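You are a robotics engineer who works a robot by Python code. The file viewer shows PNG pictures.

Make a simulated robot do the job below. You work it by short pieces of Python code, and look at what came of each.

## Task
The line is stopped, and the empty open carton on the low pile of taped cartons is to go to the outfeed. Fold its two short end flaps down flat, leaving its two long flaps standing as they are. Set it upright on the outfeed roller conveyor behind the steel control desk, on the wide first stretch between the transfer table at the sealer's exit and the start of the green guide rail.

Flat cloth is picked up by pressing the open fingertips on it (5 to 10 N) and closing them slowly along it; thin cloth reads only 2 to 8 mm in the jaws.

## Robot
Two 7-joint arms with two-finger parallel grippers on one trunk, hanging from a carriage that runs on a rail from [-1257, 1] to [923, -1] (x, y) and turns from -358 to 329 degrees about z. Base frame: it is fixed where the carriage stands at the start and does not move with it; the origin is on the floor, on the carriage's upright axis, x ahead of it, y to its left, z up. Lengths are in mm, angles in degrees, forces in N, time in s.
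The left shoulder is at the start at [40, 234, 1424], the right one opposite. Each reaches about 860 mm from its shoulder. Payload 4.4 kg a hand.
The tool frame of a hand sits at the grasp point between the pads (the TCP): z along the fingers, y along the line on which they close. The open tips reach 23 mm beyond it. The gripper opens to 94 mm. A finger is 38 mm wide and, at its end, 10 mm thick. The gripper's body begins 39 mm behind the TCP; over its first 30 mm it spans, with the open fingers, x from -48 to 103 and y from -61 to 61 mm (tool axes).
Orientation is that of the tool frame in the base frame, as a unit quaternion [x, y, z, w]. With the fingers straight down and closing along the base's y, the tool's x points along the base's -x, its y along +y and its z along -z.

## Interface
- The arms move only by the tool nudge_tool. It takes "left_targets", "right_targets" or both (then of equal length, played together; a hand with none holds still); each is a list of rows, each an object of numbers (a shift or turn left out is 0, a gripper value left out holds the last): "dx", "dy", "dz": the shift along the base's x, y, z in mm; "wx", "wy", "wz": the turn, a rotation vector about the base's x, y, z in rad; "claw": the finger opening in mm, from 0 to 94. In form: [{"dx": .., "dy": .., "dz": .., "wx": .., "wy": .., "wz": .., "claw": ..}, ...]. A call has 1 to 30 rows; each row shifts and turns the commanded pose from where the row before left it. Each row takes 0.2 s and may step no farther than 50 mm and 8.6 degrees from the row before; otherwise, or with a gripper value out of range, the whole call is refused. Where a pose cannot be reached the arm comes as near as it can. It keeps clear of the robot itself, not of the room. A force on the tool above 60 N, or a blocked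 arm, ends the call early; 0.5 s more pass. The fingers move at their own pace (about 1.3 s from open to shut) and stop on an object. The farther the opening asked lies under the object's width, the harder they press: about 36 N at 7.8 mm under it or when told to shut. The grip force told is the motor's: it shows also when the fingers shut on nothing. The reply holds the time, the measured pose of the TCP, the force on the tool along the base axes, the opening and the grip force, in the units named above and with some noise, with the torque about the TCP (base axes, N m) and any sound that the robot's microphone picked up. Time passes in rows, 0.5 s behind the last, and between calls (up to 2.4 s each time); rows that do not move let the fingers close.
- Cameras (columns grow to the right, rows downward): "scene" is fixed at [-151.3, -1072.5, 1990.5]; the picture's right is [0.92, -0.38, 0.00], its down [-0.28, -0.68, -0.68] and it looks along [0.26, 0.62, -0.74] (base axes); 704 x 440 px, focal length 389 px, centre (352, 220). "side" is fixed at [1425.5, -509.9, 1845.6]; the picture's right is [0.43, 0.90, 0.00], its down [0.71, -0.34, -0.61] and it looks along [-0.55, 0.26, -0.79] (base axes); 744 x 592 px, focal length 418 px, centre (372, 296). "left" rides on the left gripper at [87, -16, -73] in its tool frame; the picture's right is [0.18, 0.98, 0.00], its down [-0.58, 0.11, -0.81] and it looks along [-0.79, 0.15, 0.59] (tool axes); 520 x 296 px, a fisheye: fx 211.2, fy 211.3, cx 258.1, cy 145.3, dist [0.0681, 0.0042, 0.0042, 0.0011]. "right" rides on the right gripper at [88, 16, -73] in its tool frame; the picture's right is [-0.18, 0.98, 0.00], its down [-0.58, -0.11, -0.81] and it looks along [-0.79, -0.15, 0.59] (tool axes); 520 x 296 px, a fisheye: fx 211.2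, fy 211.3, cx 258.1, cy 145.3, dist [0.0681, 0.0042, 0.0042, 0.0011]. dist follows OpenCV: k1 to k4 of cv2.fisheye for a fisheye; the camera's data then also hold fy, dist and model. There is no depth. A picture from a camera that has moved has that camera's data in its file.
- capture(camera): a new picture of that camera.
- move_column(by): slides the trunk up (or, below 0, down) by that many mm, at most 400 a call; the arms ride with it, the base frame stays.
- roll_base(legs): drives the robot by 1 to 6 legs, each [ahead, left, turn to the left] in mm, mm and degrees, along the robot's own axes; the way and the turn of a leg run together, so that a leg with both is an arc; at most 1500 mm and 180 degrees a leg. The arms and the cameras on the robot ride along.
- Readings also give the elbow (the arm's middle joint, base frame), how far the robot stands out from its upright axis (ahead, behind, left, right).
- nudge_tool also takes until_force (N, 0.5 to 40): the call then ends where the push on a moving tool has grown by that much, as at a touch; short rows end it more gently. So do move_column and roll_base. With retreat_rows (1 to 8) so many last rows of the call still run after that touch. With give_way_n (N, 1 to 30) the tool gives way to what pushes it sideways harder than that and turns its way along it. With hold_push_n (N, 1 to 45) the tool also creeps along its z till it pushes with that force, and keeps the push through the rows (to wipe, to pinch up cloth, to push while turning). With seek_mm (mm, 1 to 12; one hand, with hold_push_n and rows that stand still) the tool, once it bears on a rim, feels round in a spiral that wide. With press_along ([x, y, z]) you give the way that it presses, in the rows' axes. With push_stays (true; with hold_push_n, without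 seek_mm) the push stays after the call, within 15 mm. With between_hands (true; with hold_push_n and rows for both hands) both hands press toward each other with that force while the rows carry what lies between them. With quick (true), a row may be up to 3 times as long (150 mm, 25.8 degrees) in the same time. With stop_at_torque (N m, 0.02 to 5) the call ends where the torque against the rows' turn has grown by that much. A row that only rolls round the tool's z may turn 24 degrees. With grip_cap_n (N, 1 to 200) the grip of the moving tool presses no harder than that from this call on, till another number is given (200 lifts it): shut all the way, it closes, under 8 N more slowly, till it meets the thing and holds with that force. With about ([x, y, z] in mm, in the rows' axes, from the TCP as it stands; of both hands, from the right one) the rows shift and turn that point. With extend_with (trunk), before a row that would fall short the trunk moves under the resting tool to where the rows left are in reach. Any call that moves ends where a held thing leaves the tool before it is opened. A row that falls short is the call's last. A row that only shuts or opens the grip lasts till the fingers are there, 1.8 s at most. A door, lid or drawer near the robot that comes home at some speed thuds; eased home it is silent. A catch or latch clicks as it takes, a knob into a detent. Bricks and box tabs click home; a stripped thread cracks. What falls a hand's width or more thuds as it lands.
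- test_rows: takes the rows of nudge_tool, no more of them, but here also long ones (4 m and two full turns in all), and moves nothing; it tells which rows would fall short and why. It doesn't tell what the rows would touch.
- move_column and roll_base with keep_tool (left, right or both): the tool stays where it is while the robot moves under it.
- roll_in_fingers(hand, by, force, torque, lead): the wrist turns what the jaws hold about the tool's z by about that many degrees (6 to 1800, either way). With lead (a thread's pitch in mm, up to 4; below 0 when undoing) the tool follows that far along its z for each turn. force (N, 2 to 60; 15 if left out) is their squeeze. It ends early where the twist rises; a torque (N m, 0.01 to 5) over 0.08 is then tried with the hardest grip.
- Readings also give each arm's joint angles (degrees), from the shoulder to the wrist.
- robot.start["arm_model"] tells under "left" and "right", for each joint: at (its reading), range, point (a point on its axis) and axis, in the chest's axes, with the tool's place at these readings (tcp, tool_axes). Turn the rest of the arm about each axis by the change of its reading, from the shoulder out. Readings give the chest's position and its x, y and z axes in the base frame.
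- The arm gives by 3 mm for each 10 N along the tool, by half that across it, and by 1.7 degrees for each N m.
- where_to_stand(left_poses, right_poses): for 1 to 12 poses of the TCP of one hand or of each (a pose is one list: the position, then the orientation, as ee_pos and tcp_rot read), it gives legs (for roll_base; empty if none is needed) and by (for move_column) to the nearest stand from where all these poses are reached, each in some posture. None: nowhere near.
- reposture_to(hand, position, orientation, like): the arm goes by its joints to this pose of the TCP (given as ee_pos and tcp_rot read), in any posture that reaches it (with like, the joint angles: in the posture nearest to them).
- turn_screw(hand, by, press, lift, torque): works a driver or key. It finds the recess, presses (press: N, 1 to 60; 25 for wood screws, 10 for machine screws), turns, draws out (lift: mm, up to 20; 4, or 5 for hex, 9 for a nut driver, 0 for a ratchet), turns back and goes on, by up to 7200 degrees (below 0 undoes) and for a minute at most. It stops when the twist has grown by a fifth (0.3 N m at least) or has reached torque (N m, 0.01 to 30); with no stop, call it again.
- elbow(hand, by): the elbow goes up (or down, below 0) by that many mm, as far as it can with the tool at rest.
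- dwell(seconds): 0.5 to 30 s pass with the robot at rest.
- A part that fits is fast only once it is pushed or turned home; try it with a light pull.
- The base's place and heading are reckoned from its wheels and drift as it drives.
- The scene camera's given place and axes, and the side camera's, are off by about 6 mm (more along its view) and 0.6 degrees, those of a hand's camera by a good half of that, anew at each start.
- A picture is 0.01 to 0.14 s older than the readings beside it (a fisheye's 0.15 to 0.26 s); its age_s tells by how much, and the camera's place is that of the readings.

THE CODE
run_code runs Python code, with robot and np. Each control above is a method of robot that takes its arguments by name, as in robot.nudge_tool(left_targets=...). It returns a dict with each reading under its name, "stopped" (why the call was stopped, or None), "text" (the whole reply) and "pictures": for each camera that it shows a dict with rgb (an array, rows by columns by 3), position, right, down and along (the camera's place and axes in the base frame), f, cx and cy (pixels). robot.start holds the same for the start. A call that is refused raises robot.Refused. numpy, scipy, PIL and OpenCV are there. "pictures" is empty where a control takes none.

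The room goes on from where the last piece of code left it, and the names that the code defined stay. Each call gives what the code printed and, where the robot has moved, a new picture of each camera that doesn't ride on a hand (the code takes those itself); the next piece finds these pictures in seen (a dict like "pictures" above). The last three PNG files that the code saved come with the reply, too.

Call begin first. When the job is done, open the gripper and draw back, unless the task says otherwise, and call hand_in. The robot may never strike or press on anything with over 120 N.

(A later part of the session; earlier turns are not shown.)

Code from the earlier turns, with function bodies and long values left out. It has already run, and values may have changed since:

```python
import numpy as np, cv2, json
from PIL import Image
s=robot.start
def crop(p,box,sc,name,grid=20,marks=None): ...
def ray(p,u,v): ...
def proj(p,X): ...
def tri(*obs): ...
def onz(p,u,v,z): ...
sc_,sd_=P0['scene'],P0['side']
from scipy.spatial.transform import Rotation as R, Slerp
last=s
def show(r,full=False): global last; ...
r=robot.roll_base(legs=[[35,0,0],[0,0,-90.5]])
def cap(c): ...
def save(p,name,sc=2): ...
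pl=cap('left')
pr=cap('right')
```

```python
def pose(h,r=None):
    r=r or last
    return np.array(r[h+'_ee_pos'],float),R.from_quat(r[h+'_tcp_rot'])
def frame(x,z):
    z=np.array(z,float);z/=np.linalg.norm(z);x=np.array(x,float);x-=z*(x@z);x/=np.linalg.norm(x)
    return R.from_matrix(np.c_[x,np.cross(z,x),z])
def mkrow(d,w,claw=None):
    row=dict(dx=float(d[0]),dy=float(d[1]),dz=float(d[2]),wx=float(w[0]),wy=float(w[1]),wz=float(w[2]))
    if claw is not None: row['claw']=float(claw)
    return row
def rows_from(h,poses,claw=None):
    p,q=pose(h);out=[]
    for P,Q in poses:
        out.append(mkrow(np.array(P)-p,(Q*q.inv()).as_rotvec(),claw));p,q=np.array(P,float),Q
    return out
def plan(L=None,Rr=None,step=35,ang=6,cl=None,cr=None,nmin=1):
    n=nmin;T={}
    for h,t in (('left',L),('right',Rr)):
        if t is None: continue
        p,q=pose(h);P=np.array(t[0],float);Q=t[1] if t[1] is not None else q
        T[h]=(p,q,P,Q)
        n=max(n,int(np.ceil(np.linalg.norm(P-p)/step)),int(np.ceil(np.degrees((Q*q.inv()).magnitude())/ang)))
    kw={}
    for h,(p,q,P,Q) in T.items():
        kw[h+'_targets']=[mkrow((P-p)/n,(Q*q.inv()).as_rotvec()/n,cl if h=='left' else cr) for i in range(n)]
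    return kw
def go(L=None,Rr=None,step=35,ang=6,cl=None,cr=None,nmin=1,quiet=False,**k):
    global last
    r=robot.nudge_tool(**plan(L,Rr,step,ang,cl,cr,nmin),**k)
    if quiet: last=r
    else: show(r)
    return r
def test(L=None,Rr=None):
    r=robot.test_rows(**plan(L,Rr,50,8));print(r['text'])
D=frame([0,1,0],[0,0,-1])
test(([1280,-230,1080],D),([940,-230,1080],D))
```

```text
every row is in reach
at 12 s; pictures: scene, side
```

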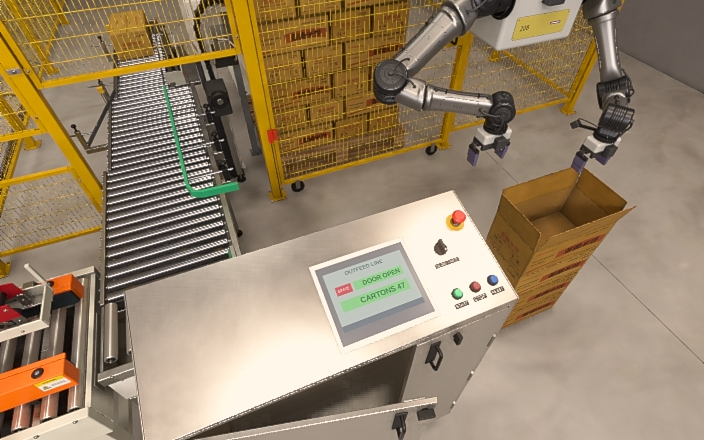

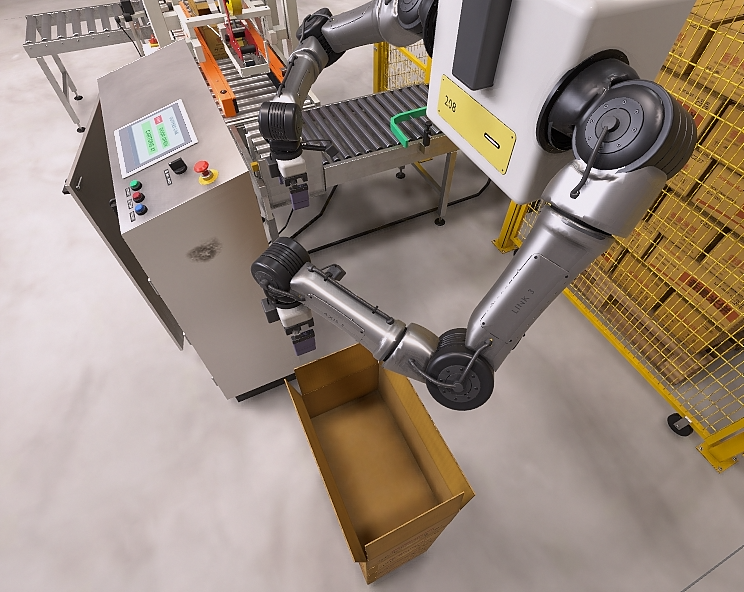

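```python
V=frame([0,1,0],[0,0.35,-1])
r=go(([1280,-250,1080],V),([940,-250,1080],V))
pl=cap('left');pr=cap('right');save(pl,'a.png');save(pr,'b.png')
```

```text
stopped: None t 14.6
left [1282.0, -250.2, 1079.9] x [0.   0.94 0.33] z [-0.    0.33 -0.94] F [0.5, 0.7, -0.1] M [0.04, -0.04, 0.01] w 94.0 g 0.0 
   elb [1467.6, -70.1, 1374.3] q [0.0, 60.9, -42.0, 111.7, 57.3, -83.1, 39.8]
right [940.5, -249.4, 1080.2] x [0.   0.94 0.33] z [-0.    0.33 -0.94] F [-1.0, -0.2, 0.2] M [0.03, 0.01, -0.05] w 94.0 g 0.0 
   elb [631.5, -197.1, 1239.5] q [24.7, 12.2, -74.6, 99.2, 45.6, -99.1, 76.4]
base [917.6, -1.6, -91.1] chest [918.4, -1.2, 1572.2] travel [-710.0, 60.0] out [361.0, 94.0, 634.0, 347.0]
at 15 s; pictures: scene, side, a.png, b.png
```

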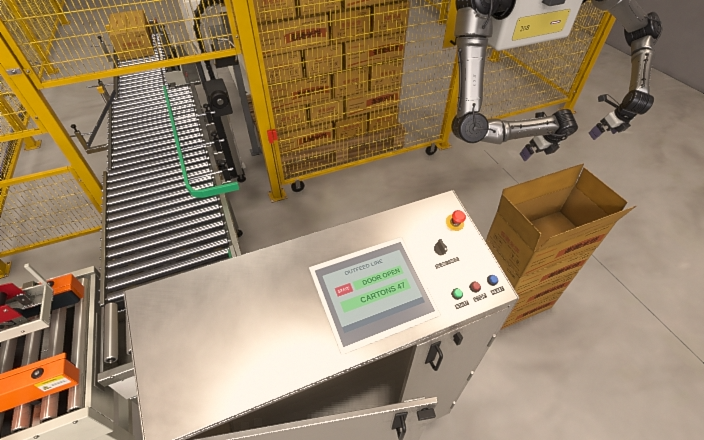

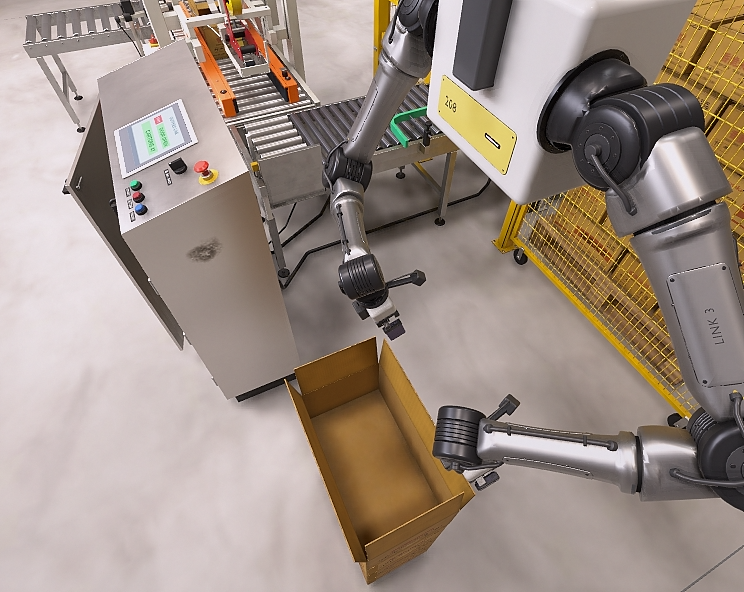

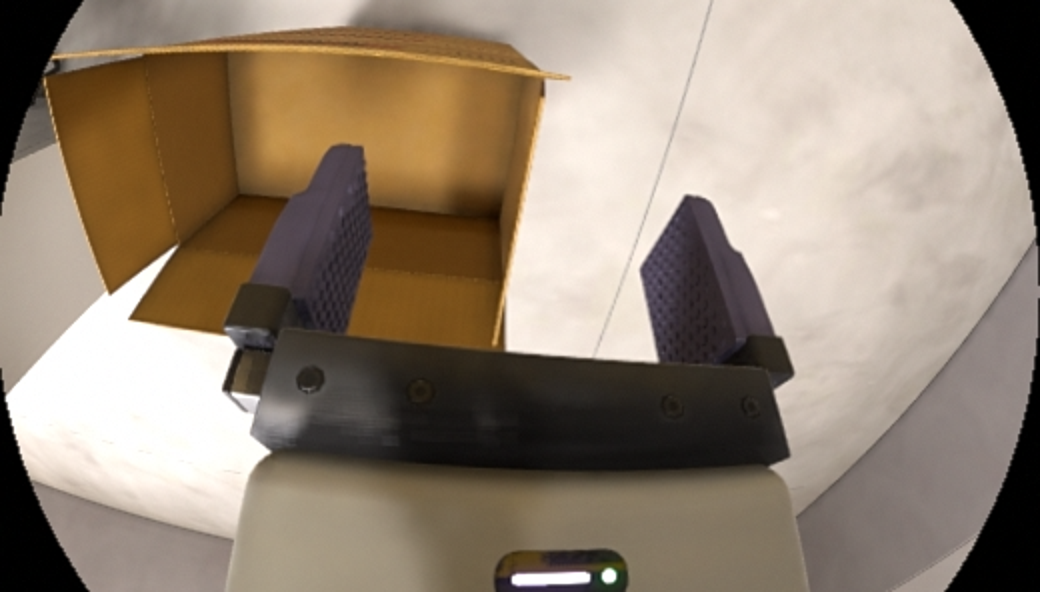

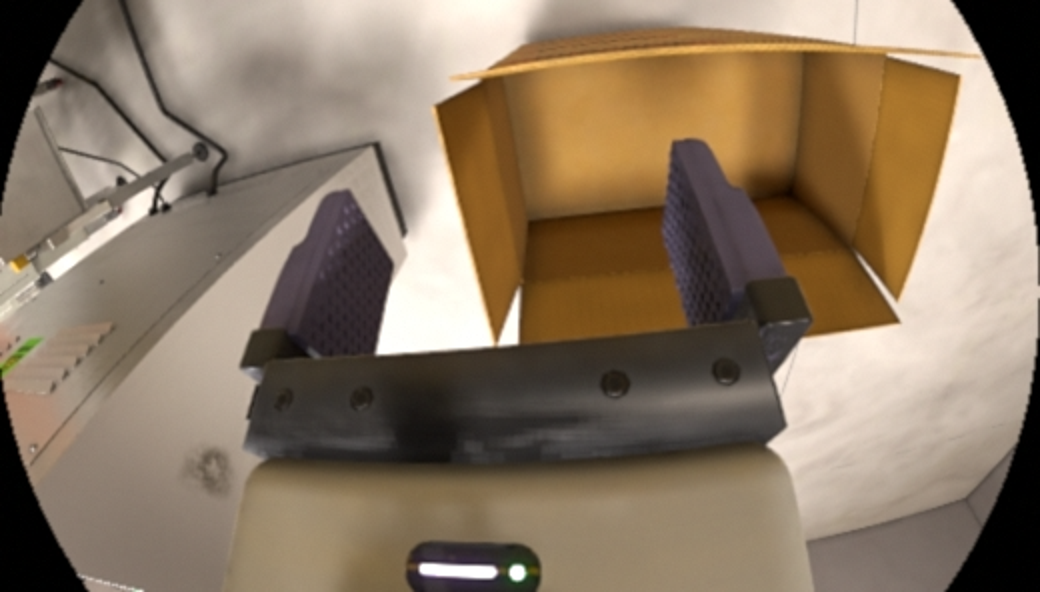

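```python
def t2(a,b,A=None,B=None): return tri((A or pl,a[0]/2-.25,a[1]/2-.25),(B or pr,b[0]/2-.25,b[1]/2-.25))
for k,a,b in [('nearTop+',(45,78),(434,107)),('nearTop-',(110,294),(496,344)),('nearH-',(177,244),(522,282)),('farTop+',(543,97),(960,76)),('farTop-',(495,345),(898,302)),
 ('long+far',(570,77),(980,57)),('long+near',(22,57),(451,78)),('botnear-',(240,195),(527,221)),('botfar-',(500,217),(793,194)),('farH-',(503,281),(853,246))]:
    print(k,t2(a,b))
print(onz(pl,65,159,878),onz(pr,450,161,878))
crop(seen['side'],(220,80,460,230),6,'a.png')
```

```text
nearTop+ (array([ 863.3, -234.3,  855.6]), [0.8, 0.8])
nearTop- (array([ 862.2, -474.8,  852.7]), [0.5, 0.5])
nearH- (array([ 882.9, -475.4,  736.1]), [1.5, 1.5])
farTop+ (array([1311.6, -234.6,  859. ]), [1.2, 1.2])
farTop- (array([1312.2, -476.1,  857.8]), [0.7, 0.7])
long+far (array([1327. , -216.2,  864.3]), [1.4, 1.4])
long+near (array([ 890.7, -211.5,  896.8]), [0.3, 0.3])
botnear- (array([ 879.7, -483.4,  546.3]), [0.8, 0.8])
botfar- (array([1324.3, -471.3,  564.1]), [3.1, 3.1])
farH- (array([1324. , -473. ,  741.1]), [0.1, 0.1])
[ 909.8 -483.7  878. ] [1306.4 -489.   878. ]
at 15 s; pictures: a.png
```

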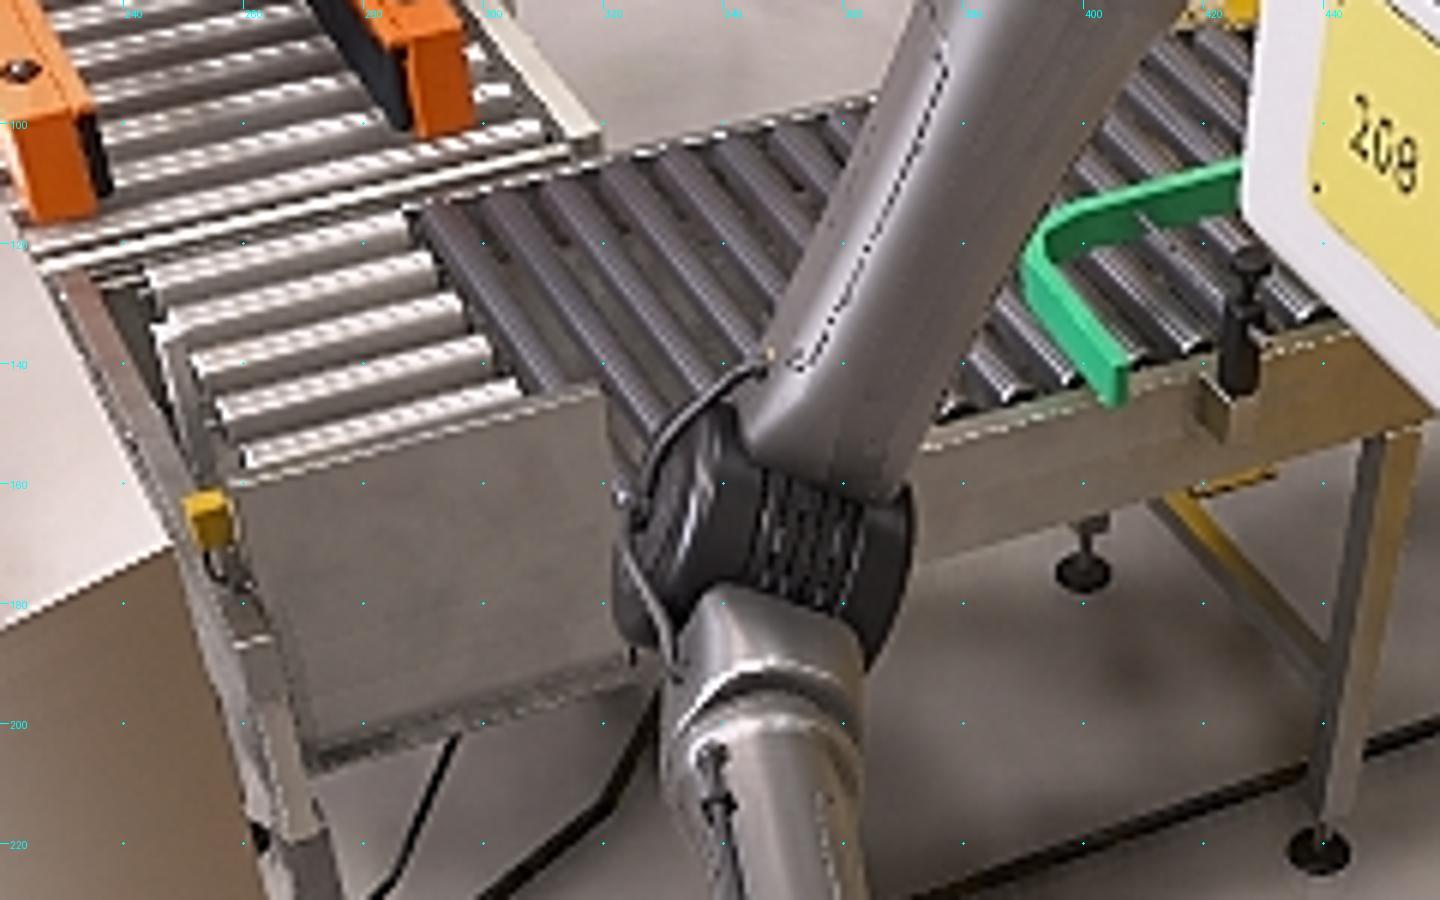

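```python
Pl1,Pr1=pl,pr
test(([1356,-365,1180],D),([832,-365,1180],D))
r=go(([1356,-365,1180],D),([832,-365,1180],D),cl=0,cr=0,nmin=8)
r=robot.move_column(by=-240); show(r)
pl=cap('left');pr=cap('right');save(pl,'a.png');save(pr,'b.png')
```

```text
every row is in reach
stopped: None t 16.7
left [1355.4, -365.0, 1179.3] x [0.   1.   0.01] z [ 0.    0.01 -1.  ] F [0.6, -0.3, -0.1] M [0.04, 0.02, -0.02] w 0.2 g 28.1 
   elb [1501.0, -88.7, 1440.4] q [5.8, 71.2, -31.5, 111.9, 62.5, -75.2, 32.6]
right [832.9, -366.3, 1180.4] x [0.   1.   0.01] z [ 0.    0.01 -1.  ] F [0.0, -0.3, -0.1] M [0.04, -0.01, 0.03] w 0.0 g 20.4 
   elb [528.7, -247.6, 1300.4] q [35.6, 27.7, -67.1, 115.5, 44.7, -101.4, 72.1]
base [917.6, -1.5, -91.1] chest [918.7, -1.1, 1572.2] travel [-710.0, 60.0] out [416.0, 94.0, 663.0, 457.0]
stopped: None t 20.2
left [1354.7, -365.1, 941.8] x [0.   1.   0.01] z [ 0.    0.01 -1.  ] F [0.3, -0.6, -0.5] M [0.02, 0.01, 0.0] w 0.2 g 28.1 
   elb [1501.9, -91.6, 1201.5] q [6.6, 71.6, -32.8, 111.9, 62.6, -74.7, 33.0]
right [831.9, -364.0, 940.5] x [0.   1.   0.01] z [ 0.    0.01 -1.  ] F [-0.6, 0.2, 0.2] M [-0.01, 0.02, 0.01] w 0.0 g 20.4 
   elb [530.7, -242.6, 1059.4] q [35.6, 27.8, -67.3, 115.4, 44.6, -101.2, 72.1]
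base [917.6, -1.6, -91.1] chest [917.1, -1.6, 1334.9] travel [-470.0, 300.0] out [415.0, 94.0, 663.0, 457.0]
at 20 s; pictures: scene, side, a.png, b.png
```

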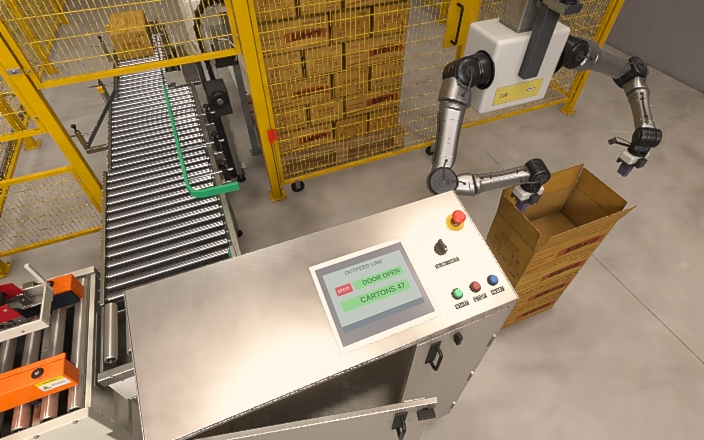

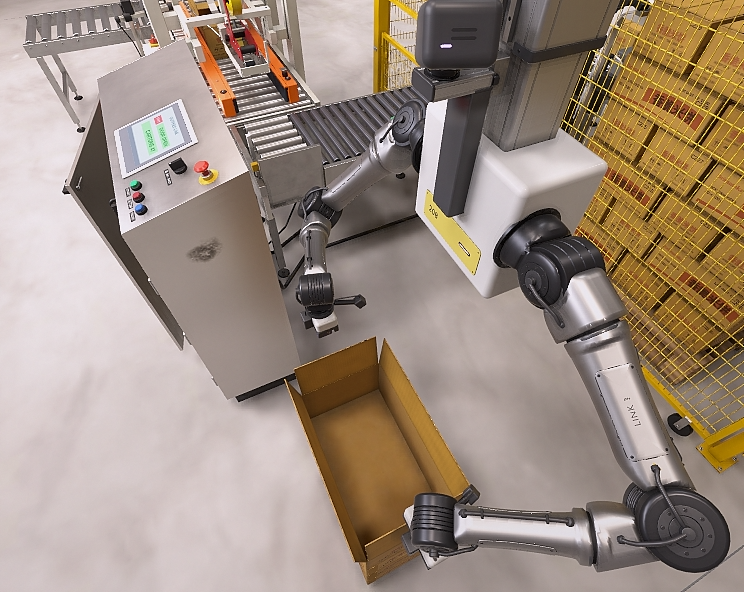

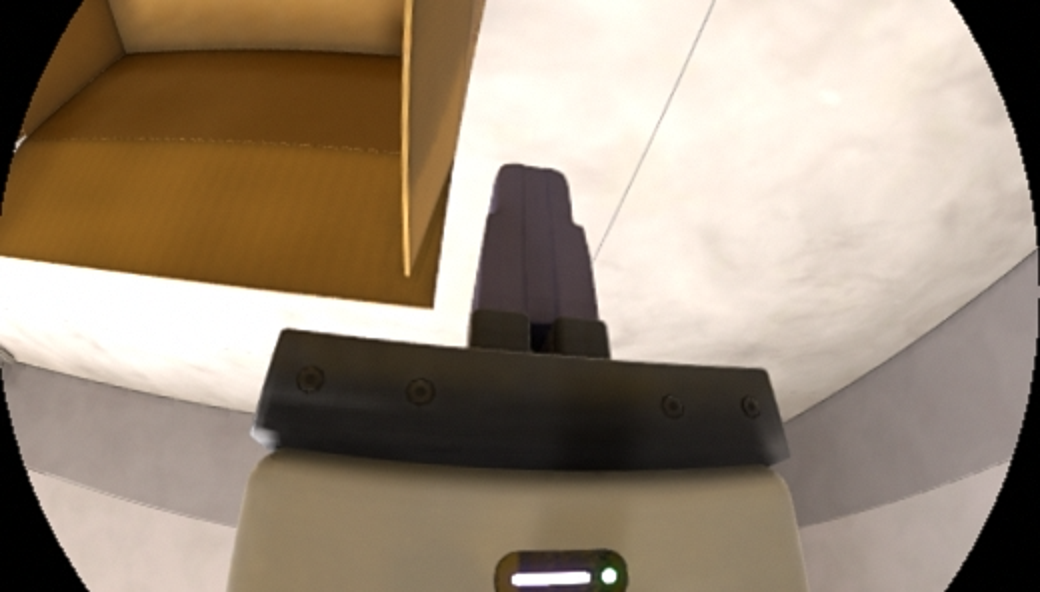

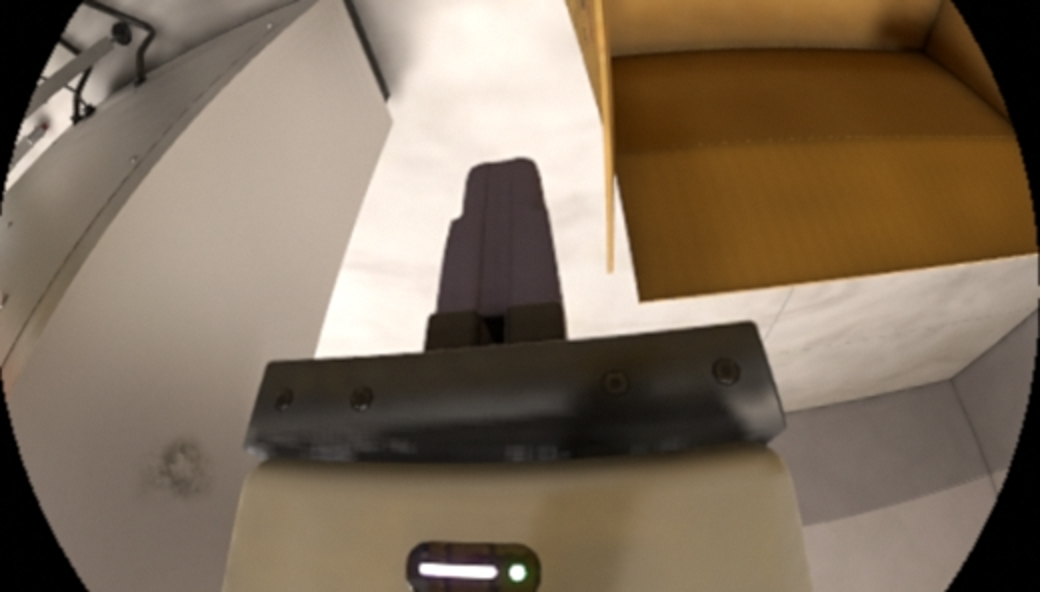

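```python
def tn(*o): return tri(*[(p,a[0]/2-.25,a[1]/2-.25) for p,a in o])
Pl2,Pr2=pl,pr
print('farTop-',tn((Pl1,(495,345)),(Pr1,(898,302)),(pl,(407,275))), tn((Pl1,(495,345)),(pl,(407,275))))
print('nearTop-',tn((Pl1,(110,294)),(Pr1,(496,344)),(pr,(611,272))), tn((Pr1,(496,344)),(pr,(611,272))))
print('long-far',tn((Pr1,(900,322)),(pl,(433,308))))
print('long-near',tn((Pl1,(130,318)),(pr,(640,302))))
print('nearH-',tn((Pl1,(177,244)),(Pr1,(522,282)),(pl,(25,138))))
print('botnear-',tn((Pl1,(240,195)),(Pr1,(527,221)),(pl,(126,54))))
print('botfar-',tn((Pl1,(500,217)),(Pr1,(793,194)),(pr,(922,50))))
r=go(([1352,-362,852],D),([836,-362,852],D),step=15)
pl=cap('left');pr=cap('right');save(pl,'a.png');save(pr,'b.png')
```

```text
farTop- (array([1310.9, -474.7,  859.6]), [1.4, 0.6, 0.8]) (array([1311.1, -469.1,  864.5]), [0.1, 0.1])
nearTop- (array([ 867.3, -470.4,  859.9]), [2.2, 3.7, 3.4]) (array([ 867.9, -456.5,  873.8]), [0.7, 0.7])
long-far (array([1326.4, -506. ,  860.1]), [0.1, 0.1])
long-near (array([ 887.6, -501.9,  862.2]), [2.5, 2.5])
nearH- (array([ 883.8, -474.8,  739.1]), [2.8, 0.7, 2.3])
botnear- (array([ 882.2, -478.9,  556.8]), [3.3, 1.7, 2.3])
botfar- (array([1324. , -471.5,  565.9]), [4.0, 2.3, 1.8])
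stopped: None t 21.8
left [1352.1, -361.6, 850.4] x [-0.  1.  0.] z [ 0.  0. -1.] F [0.4, -0.1, -0.4] M [-0.02, -0.01, -0.01] w 0.2 g 28.2 
   elb [1474.3, -92.9, 1145.7] q [5.0, 62.6, -37.0, 101.1, 54.6, -68.5, 29.5]
right [835.4, -362.9, 851.7] x [-0.01  1.   -0.01] z [-0.01 -0.01 -1.  ] F [0.6, 1.0, 0.3] M [0.01, 0.0, 0.02] w 0.0 g 20.3 
   elb [544.5, -219.8, 1037.6] q [30.7, 26.0, -71.3, 103.9, 36.7, -90.0, 67.4]
base [917.6, -1.6, -91.1] chest [917.1, -1.6, 1334.9] travel [-470.0, 300.0] out [413.0, 94.0, 638.0, 443.0]
at 22 s; pictures: scene, side, a.png, b.png
```

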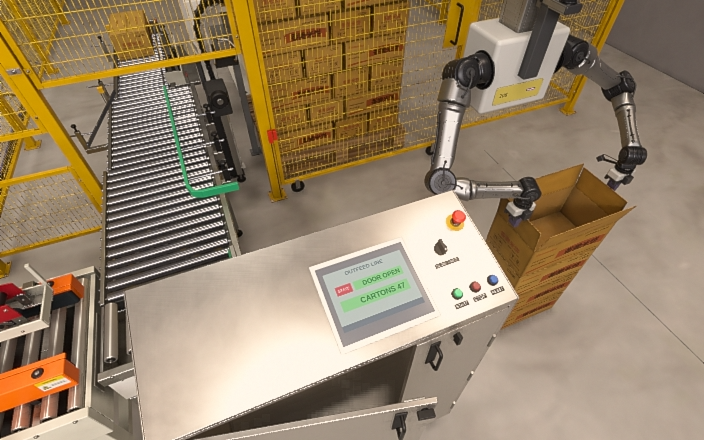

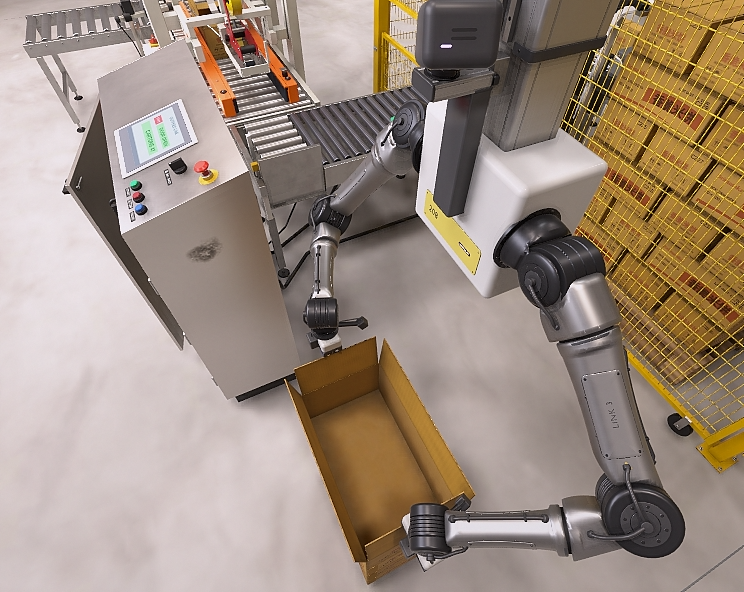

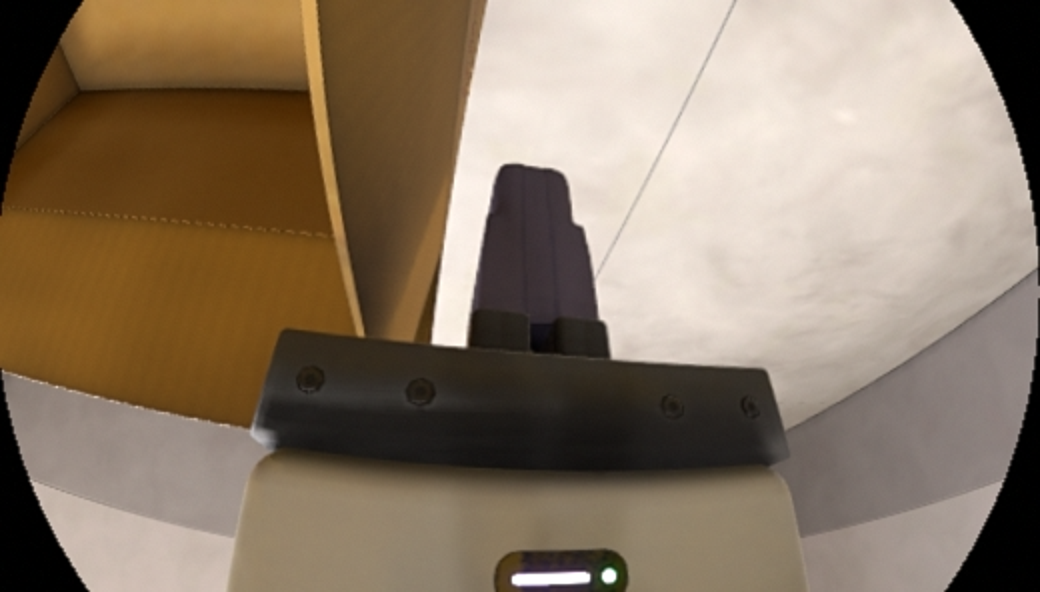

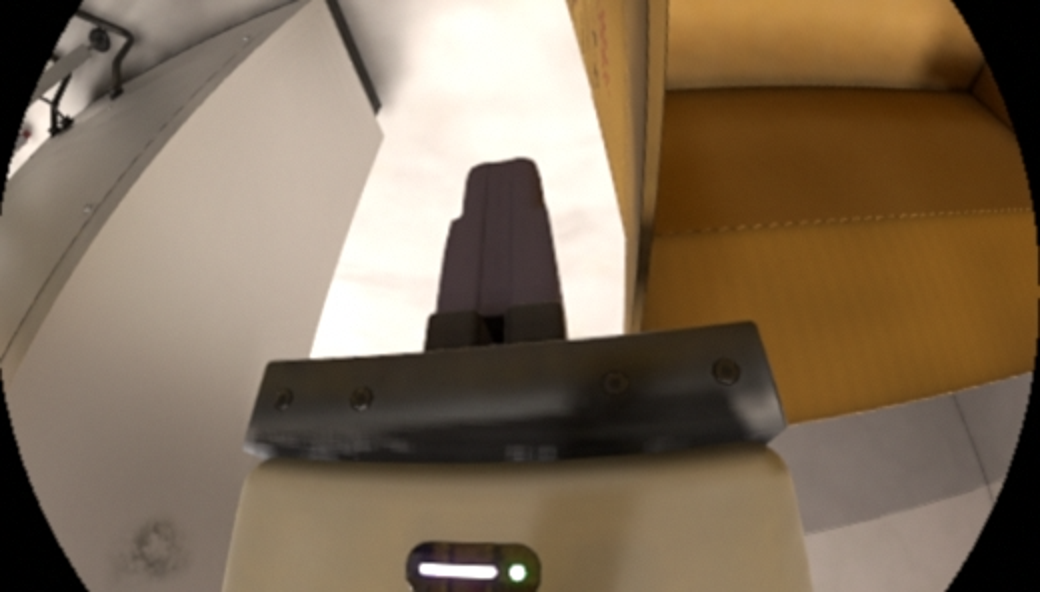

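```python
HN,HF,HZ,YC=884.,1325.,740.,-360.
def tip(h,phi,rad=92):
    a=np.radians(phi)
    ci=rad*np.cos(a)-2*np.sin(a); cz=rad*np.sin(a)+2*np.cos(a)
    ci-=9*np.clip(phi/10,-1,1)
    return np.array([HN+ci if h=='right' else HF-ci,YC,HZ+cz+23])
def arc(al,ar,rad=92,still=2,**k):
    kw={}
    for h,A in (('left',al),('right',ar)):
        if A is not None: kw[h+'_targets']=rows_from(h,[(tip(h,a,rad),D) for a in A])+[mkrow([0,0,0],[0,0,0])]*still
    r=robot.nudge_tool(**kw,**k);show(r);return r
def look():
    global pl,pr
    pl=cap('left');pr=cap('right')
    im=Image.fromarray(np.vstack([pl['rgb'],pr['rgb']]));im.resize((1040,1184),Image.BICUBIC).save('h.png')
r=go((tip('left',88),D),(tip('right',104),D),step=6,quiet=True)
r=arc(np.linspace(86,52,16),np.linspace(101,56,16),still=4,until_force=10)
look()
```

```text
stopped: None t 27.2
left [1278.8, -359.6, 836.3] x [-0.  1.  0.] z [ 0.  0. -1.] F [0.1, 0.0, 0.0] M [0.0, 0.02, -0.01] w 0.2 g 27.6 
   elb [1447.7, -101.7, 1105.4] q [6.9, 55.2, -40.2, 105.3, 46.6, -74.4, 37.6]
right [925.7, -360.6, 840.7] x [ 0.  1. -0.] z [ 0.01 -0.   -1.  ] F [1.1, -0.2, 0.2] M [-0.02, 0.01, 0.01] w 0.0 g 20.2 
   elb [623.4, -237.7, 1018.9] q [31.5, 13.6, -73.9, 95.0, 33.9, -91.0, 71.2]
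base [917.6, -1.6, -91.1] chest [918.2, -1.8, 1333.4] travel [-470.0, 300.0] out [407.0, 94.0, 614.0, 361.0]
at 27 s; pictures: scene, side, h.png
```

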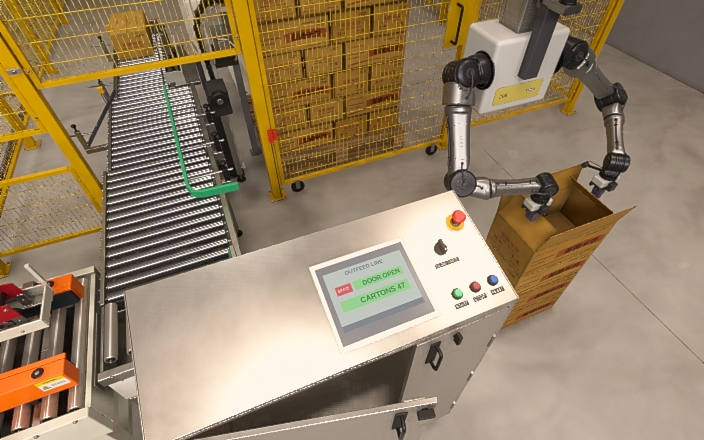

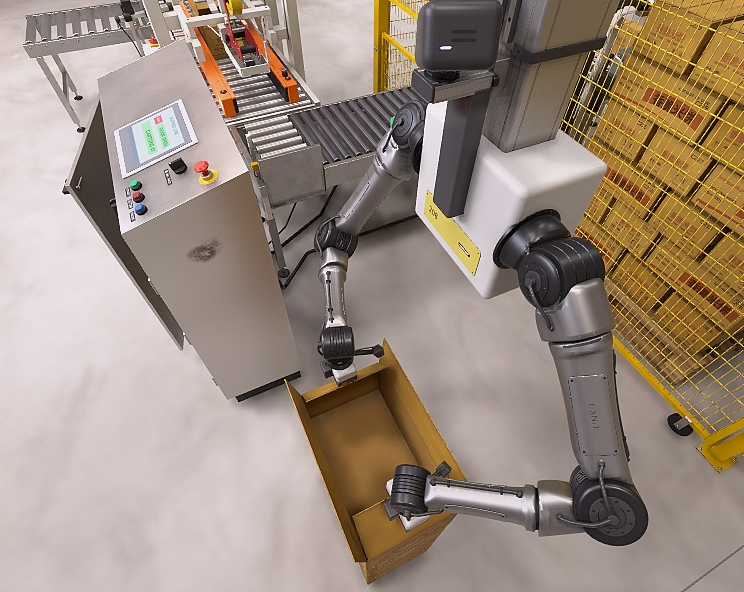

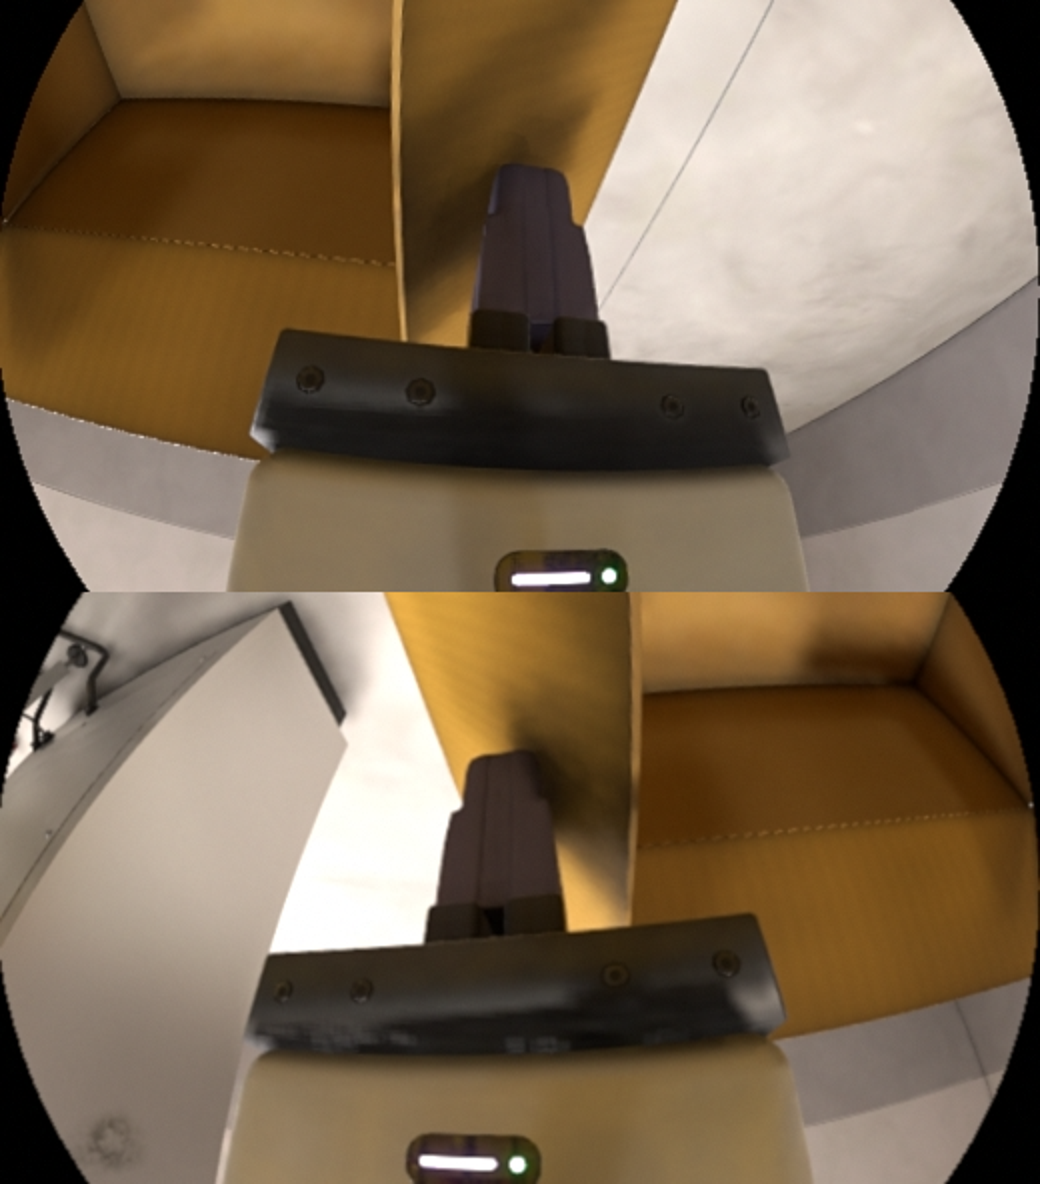

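```python
r=arc(np.linspace(49,-2,18),np.linspace(53,-2,18),still=5,until_force=10)
look(); import shutil; shutil.copy('h.png','h0.png')
pL,_=pose('left');pR,_=pose('right')
r=go((pL+[0,0,110],D),(pR+[0,0,110],D),step=10)
robot.dwell(seconds=2)
look()
```

```text
stopped: stopped in row 19 (left hand): the force on the tool changed by as much as was asked; the commanded pose now lies on the row's line, as far along as the tool got t 31.8
left [1235.6, -361.5, 769.1] x [ 0.  1. -0.] z [-0. -0. -1.] F [0.0, 1.5, 6.2] M [0.01, -0.01, 0.07] w 0.2 g 27.9 
   elb [1402.3, -109.3, 1057.9] q [8.0, 45.1, -44.4, 95.7, 39.2, -71.3, 37.0]
right [975.0, -360.4, 769.1] x [0. 1. 0.] z [ 0.  0. -1.] F [1.3, -0.4, 3.8] M [-0.07, 0.0, 0.0] w 0.0 g 20.2 
   elb [684.7, -224.9, 1008.0] q [29.2, 3.8, -76.0, 75.8, 29.8, -81.0, 68.1]
base [917.6, -1.6, -91.1] chest [918.4, -2.0, 1333.2] travel [-470.0, 300.0] out [409.0, 94.0, 569.0, 301.0]
stopped: None t 34.5
left [1233.1, -360.2, 878.4] x [ 0.01  1.   -0.  ] z [-0. -0. -1.] F [0.3, 0.6, 0.3] M [0.0, 0.02, 0.01] w 0.2 g 28.3 
   elb [1437.3, -111.6, 1101.1] q [9.3, 53.1, -39.8, 113.4, 45.5, -83.4, 43.1]
right [973.3, -360.0, 877.1] x [0.   1.   0.01] z [ 0.    0.01 -1.  ] F [-1.3, -0.7, -0.8] M [-0.02, -0.02, 0.01] w 0.0 g 20.7 
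   elb [670.5, -251.7, 1022.7] q [33.1, 6.6, -72.6, 94.2, 34.0, -97.5, 73.5]
base [917.6, -1.6, -91.1] chest [918.1, -1.8, 1333.5] travel [-470.0, 300.0] out [409.0, 94.0, 606.0, 312.0]
at 36 s; pictures: scene, side, h0.png, h.png
```

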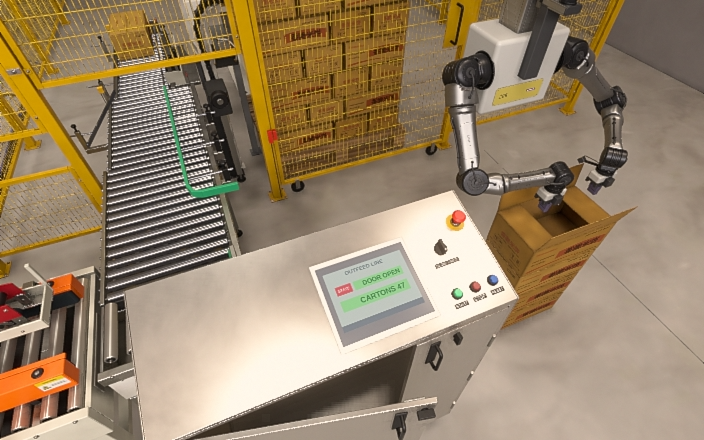

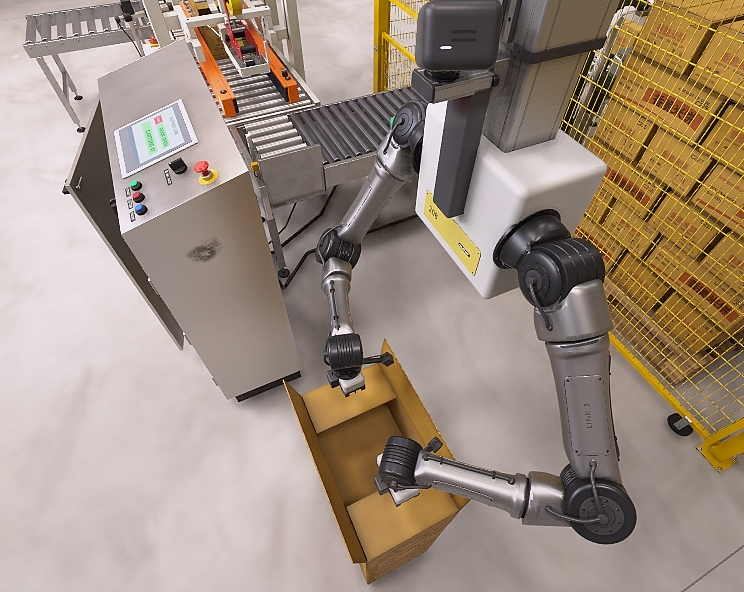

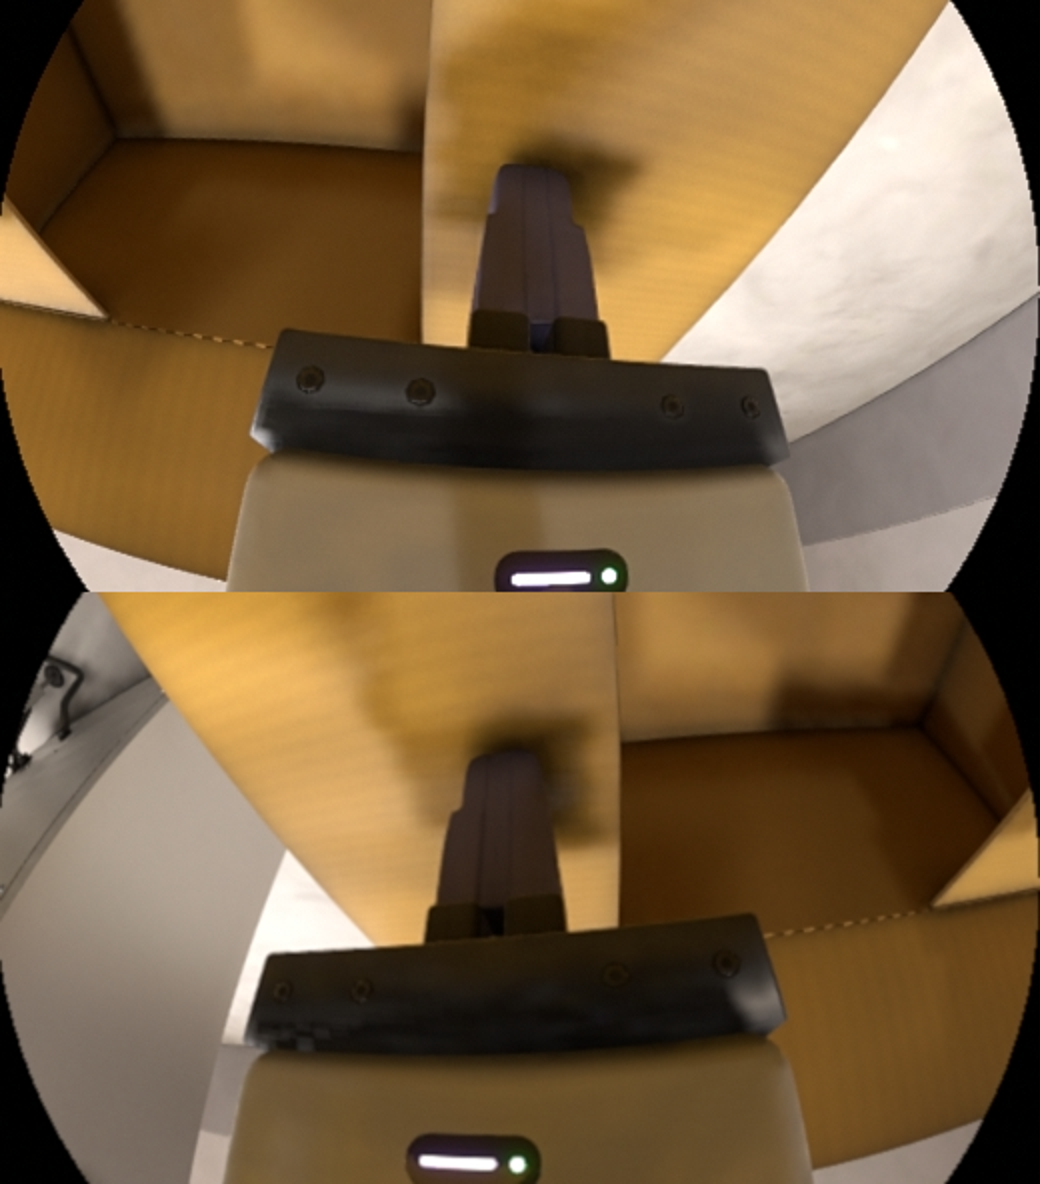

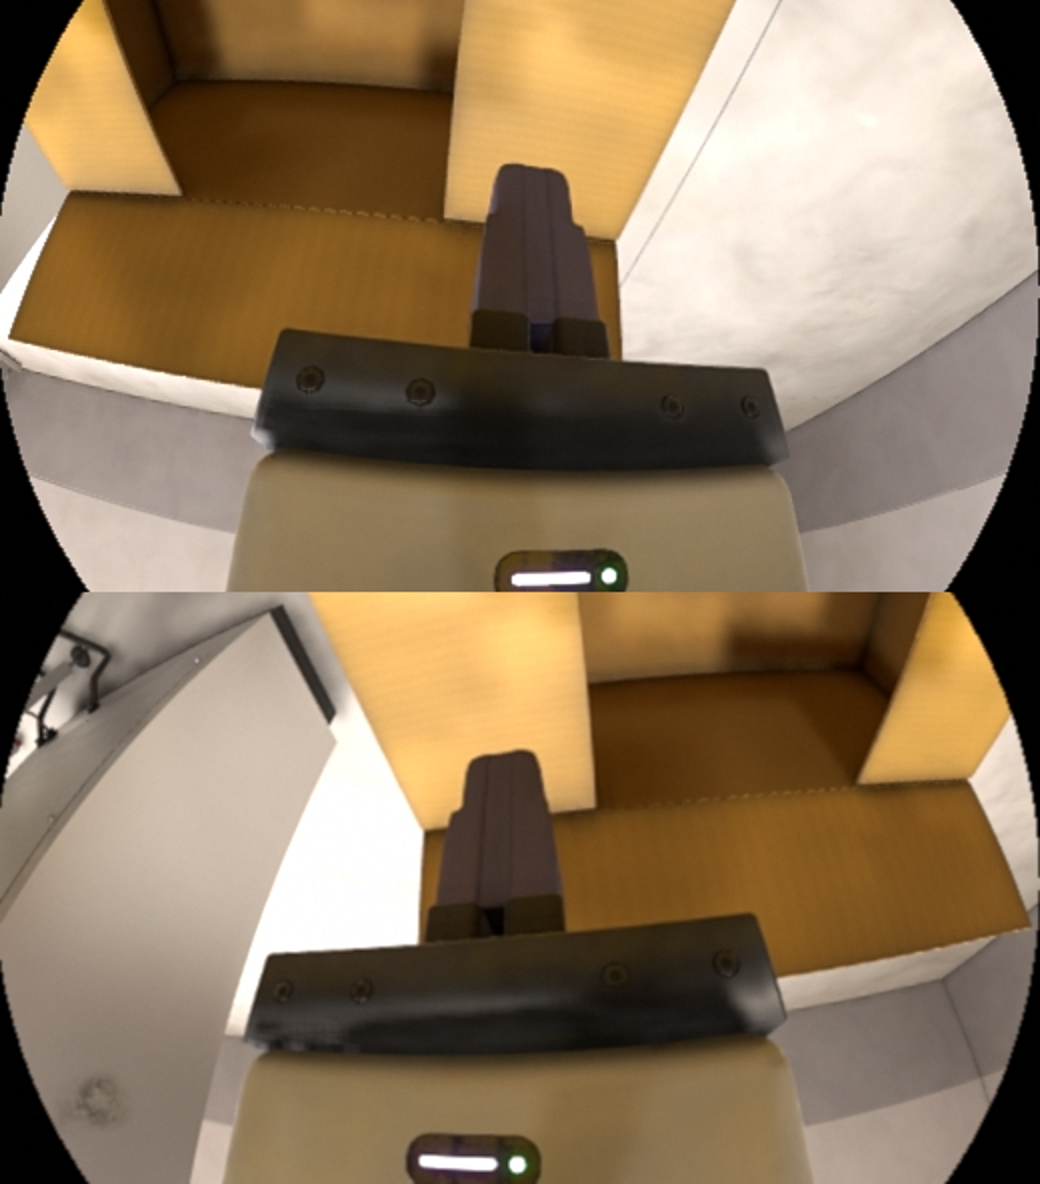

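```python
r=robot.move_column(by=170); show(r)
def drive(x=None,head=None,**k):
    bx,by,bh=last['robot x, y, heading'];legs=[]
    if head is not None:
        legs.append([0,0,head-bh]);bh=head
    if x is not None:
        a=np.radians(bh);d=x-bx;legs.append([float(d*np.cos(a)),float(-d*np.sin(a)),0])
    r=robot.roll_base(legs=legs,**k);show(r);return r
r=drive(800,-30)
aP,aM=np.radians(8.5),np.radians(14.5)
zP=np.array([0,-np.sin(aP),-np.cos(aP)]);zM=np.array([0,np.sin(aM),-np.cos(aM)])
QP=frame([-1,0,0],zP);QM=frame([-1,0,0],zM)
gP=np.array([1105,-234,741])-zP*98; gM=np.array([1105,-474,741])-zM*98
print(gP,gM)
test((gP-zP*170,QP),(gM-zM*170,QM))
```

```text
stopped: None t 39.1
left [1234.6, -360.3, 1046.7] x [ 0.01  1.   -0.  ] z [-0. -0. -1.] F [0.8, -0.5, 1.2] M [-0.02, 0.03, 0.04] w 0.2 g 27.9 
   elb [1434.9, -110.1, 1265.3] q [9.3, 53.3, -39.9, 113.6, 45.6, -83.4, 43.2]
right [973.7, -361.0, 1048.3] x [0.   1.   0.01] z [ 0.    0.01 -1.  ] F [-0.2, -0.2, 0.2] M [-0.03, -0.01, -0.05] w 0.0 g 20.1 
   elb [668.8, -250.3, 1191.2] q [33.2, 6.6, -72.5, 94.1, 34.1, -97.5, 73.4]
base [917.6, -1.6, -91.1] chest [917.9, -1.5, 1501.4] travel [-640.0, 130.0] out [408.0, 94.0, 607.0, 312.0]
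stopped: None t 43.3
left [1270.6, 103.6, 1046.1] x [-0.87  0.49  0.  ] z [-0.  0. -1.] F [-0.2, -0.3, -0.3] M [0.0, 0.02, 0.0] w 0.2 g 27.7 
   elb [1150.2, 400.4, 1268.5] q [9.4, 53.3, -39.9, 113.6, 45.7, -83.4, 43.2]
right [1143.9, -125.3, 1045.9] x [-0.87  0.48  0.  ] z [-0.  0. -1.] F [-0.6, 0.0, -0.4] M [0.0, 0.0, -0.01] w 0.0 g 20.0 
   elb [899.8, -342.8, 1193.4] q [33.2, 6.6, -72.7, 94.3, 33.8, -97.7, 73.6]
base [804.2, -0.5, -29.7] chest [803.6, -1.6, 1501.2] travel [-638.0, 132.0] out [408.0, 94.0, 607.0, 311.0]
[1105.         -219.51467771  837.92355461] [1105.         -498.5372404   835.87846876]
every row is in reach
at 43 s; pictures: scene, side
```

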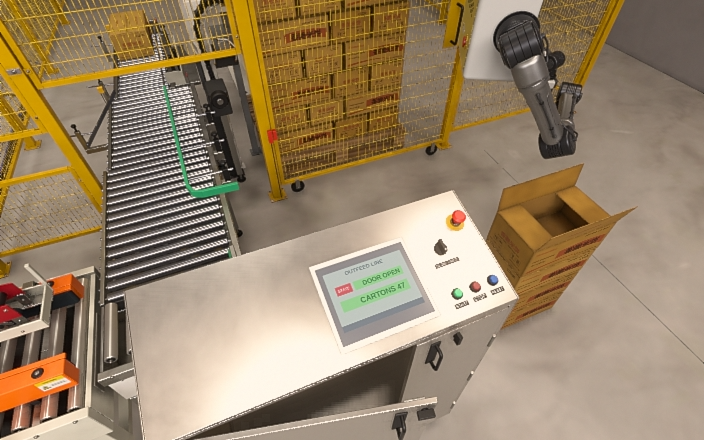

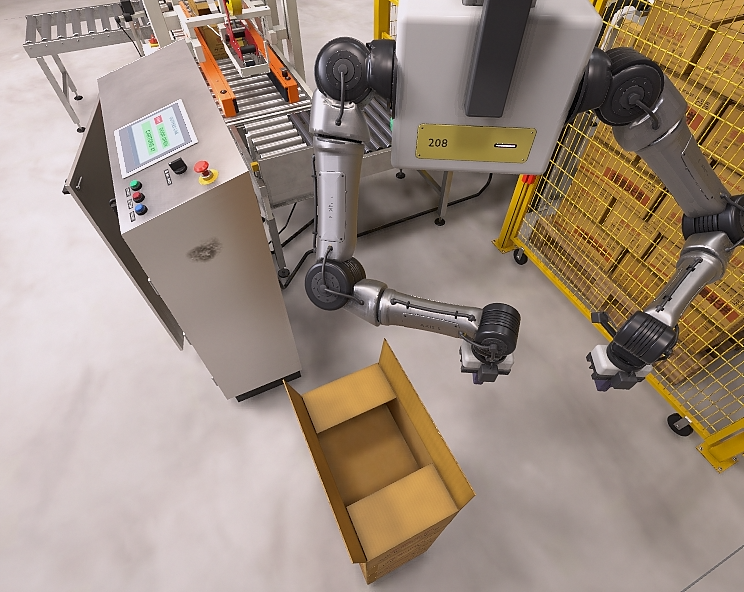

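```python
S1=dict(seen)
r=go((gP+[-110,10,220],QP),(gM+[-110,-10,220],QM),cl=60,cr=60)
r=robot.move_column(by=-100); show(r)
look(); Pl3,Pr3=pl,pr
crop(S1['side'],(270,325,490,592),5,'b.png')
```

```text
stopped: None t 46.2
left [993.2, -210.7, 1060.2] x [-1. -0. -0.] z [ 0.   -0.15 -0.99] F [-0.2, -0.3, -0.2] M [0.0, 0.03, -0.03] w 59.9 g 0.1 
   elb [1001.1, 128.8, 1133.6] q [8.5, 0.8, -60.3, 107.5, 7.8, -102.3, 92.5]
right [995.4, -507.6, 1058.3] x [-1.  0. -0.] z [ 0.    0.25 -0.97] F [0.8, -0.3, -1.3] M [-0.01, 0.03, 0.01] w 59.6 g 0.1 
   elb [683.7, -549.4, 1321.6] q [31.5, 57.6, -58.0, 97.2, 73.9, -72.9, 1.4]
base [803.7, -0.6, -29.7] chest [803.5, -1.6, 1501.1] travel [-638.0, 132.0] out [495.0, 94.0, 304.0, 617.0]
stopped: None t 48.0
left [992.9, -210.6, 958.5] x [-1.  0. -0.] z [-0.   -0.15 -0.99] F [-0.6, -0.3, 0.1] M [0.01, -0.02, 0.0] w 59.9 g 0.0 
   elb [1004.5, 128.7, 1033.4] q [8.5, 0.9, -60.4, 107.1, 7.8, -101.7, 92.5]
right [995.3, -507.2, 959.1] x [-1.  0. -0.] z [ 0.    0.25 -0.97] F [0.1, 0.7, -0.1] M [0.01, 0.01, -0.01] w 59.6 g 0.1 
   elb [688.5, -554.1, 1224.1] q [32.2, 57.7, -59.4, 96.9, 74.1, -72.2, 1.5]
base [803.7, -0.5, -29.7] chest [802.4, -1.3, 1404.3] travel [-538.0, 232.0] out [495.0, 94.0, 304.0, 617.0]
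at 48 s; pictures: scene, side, h.png, b.png
```

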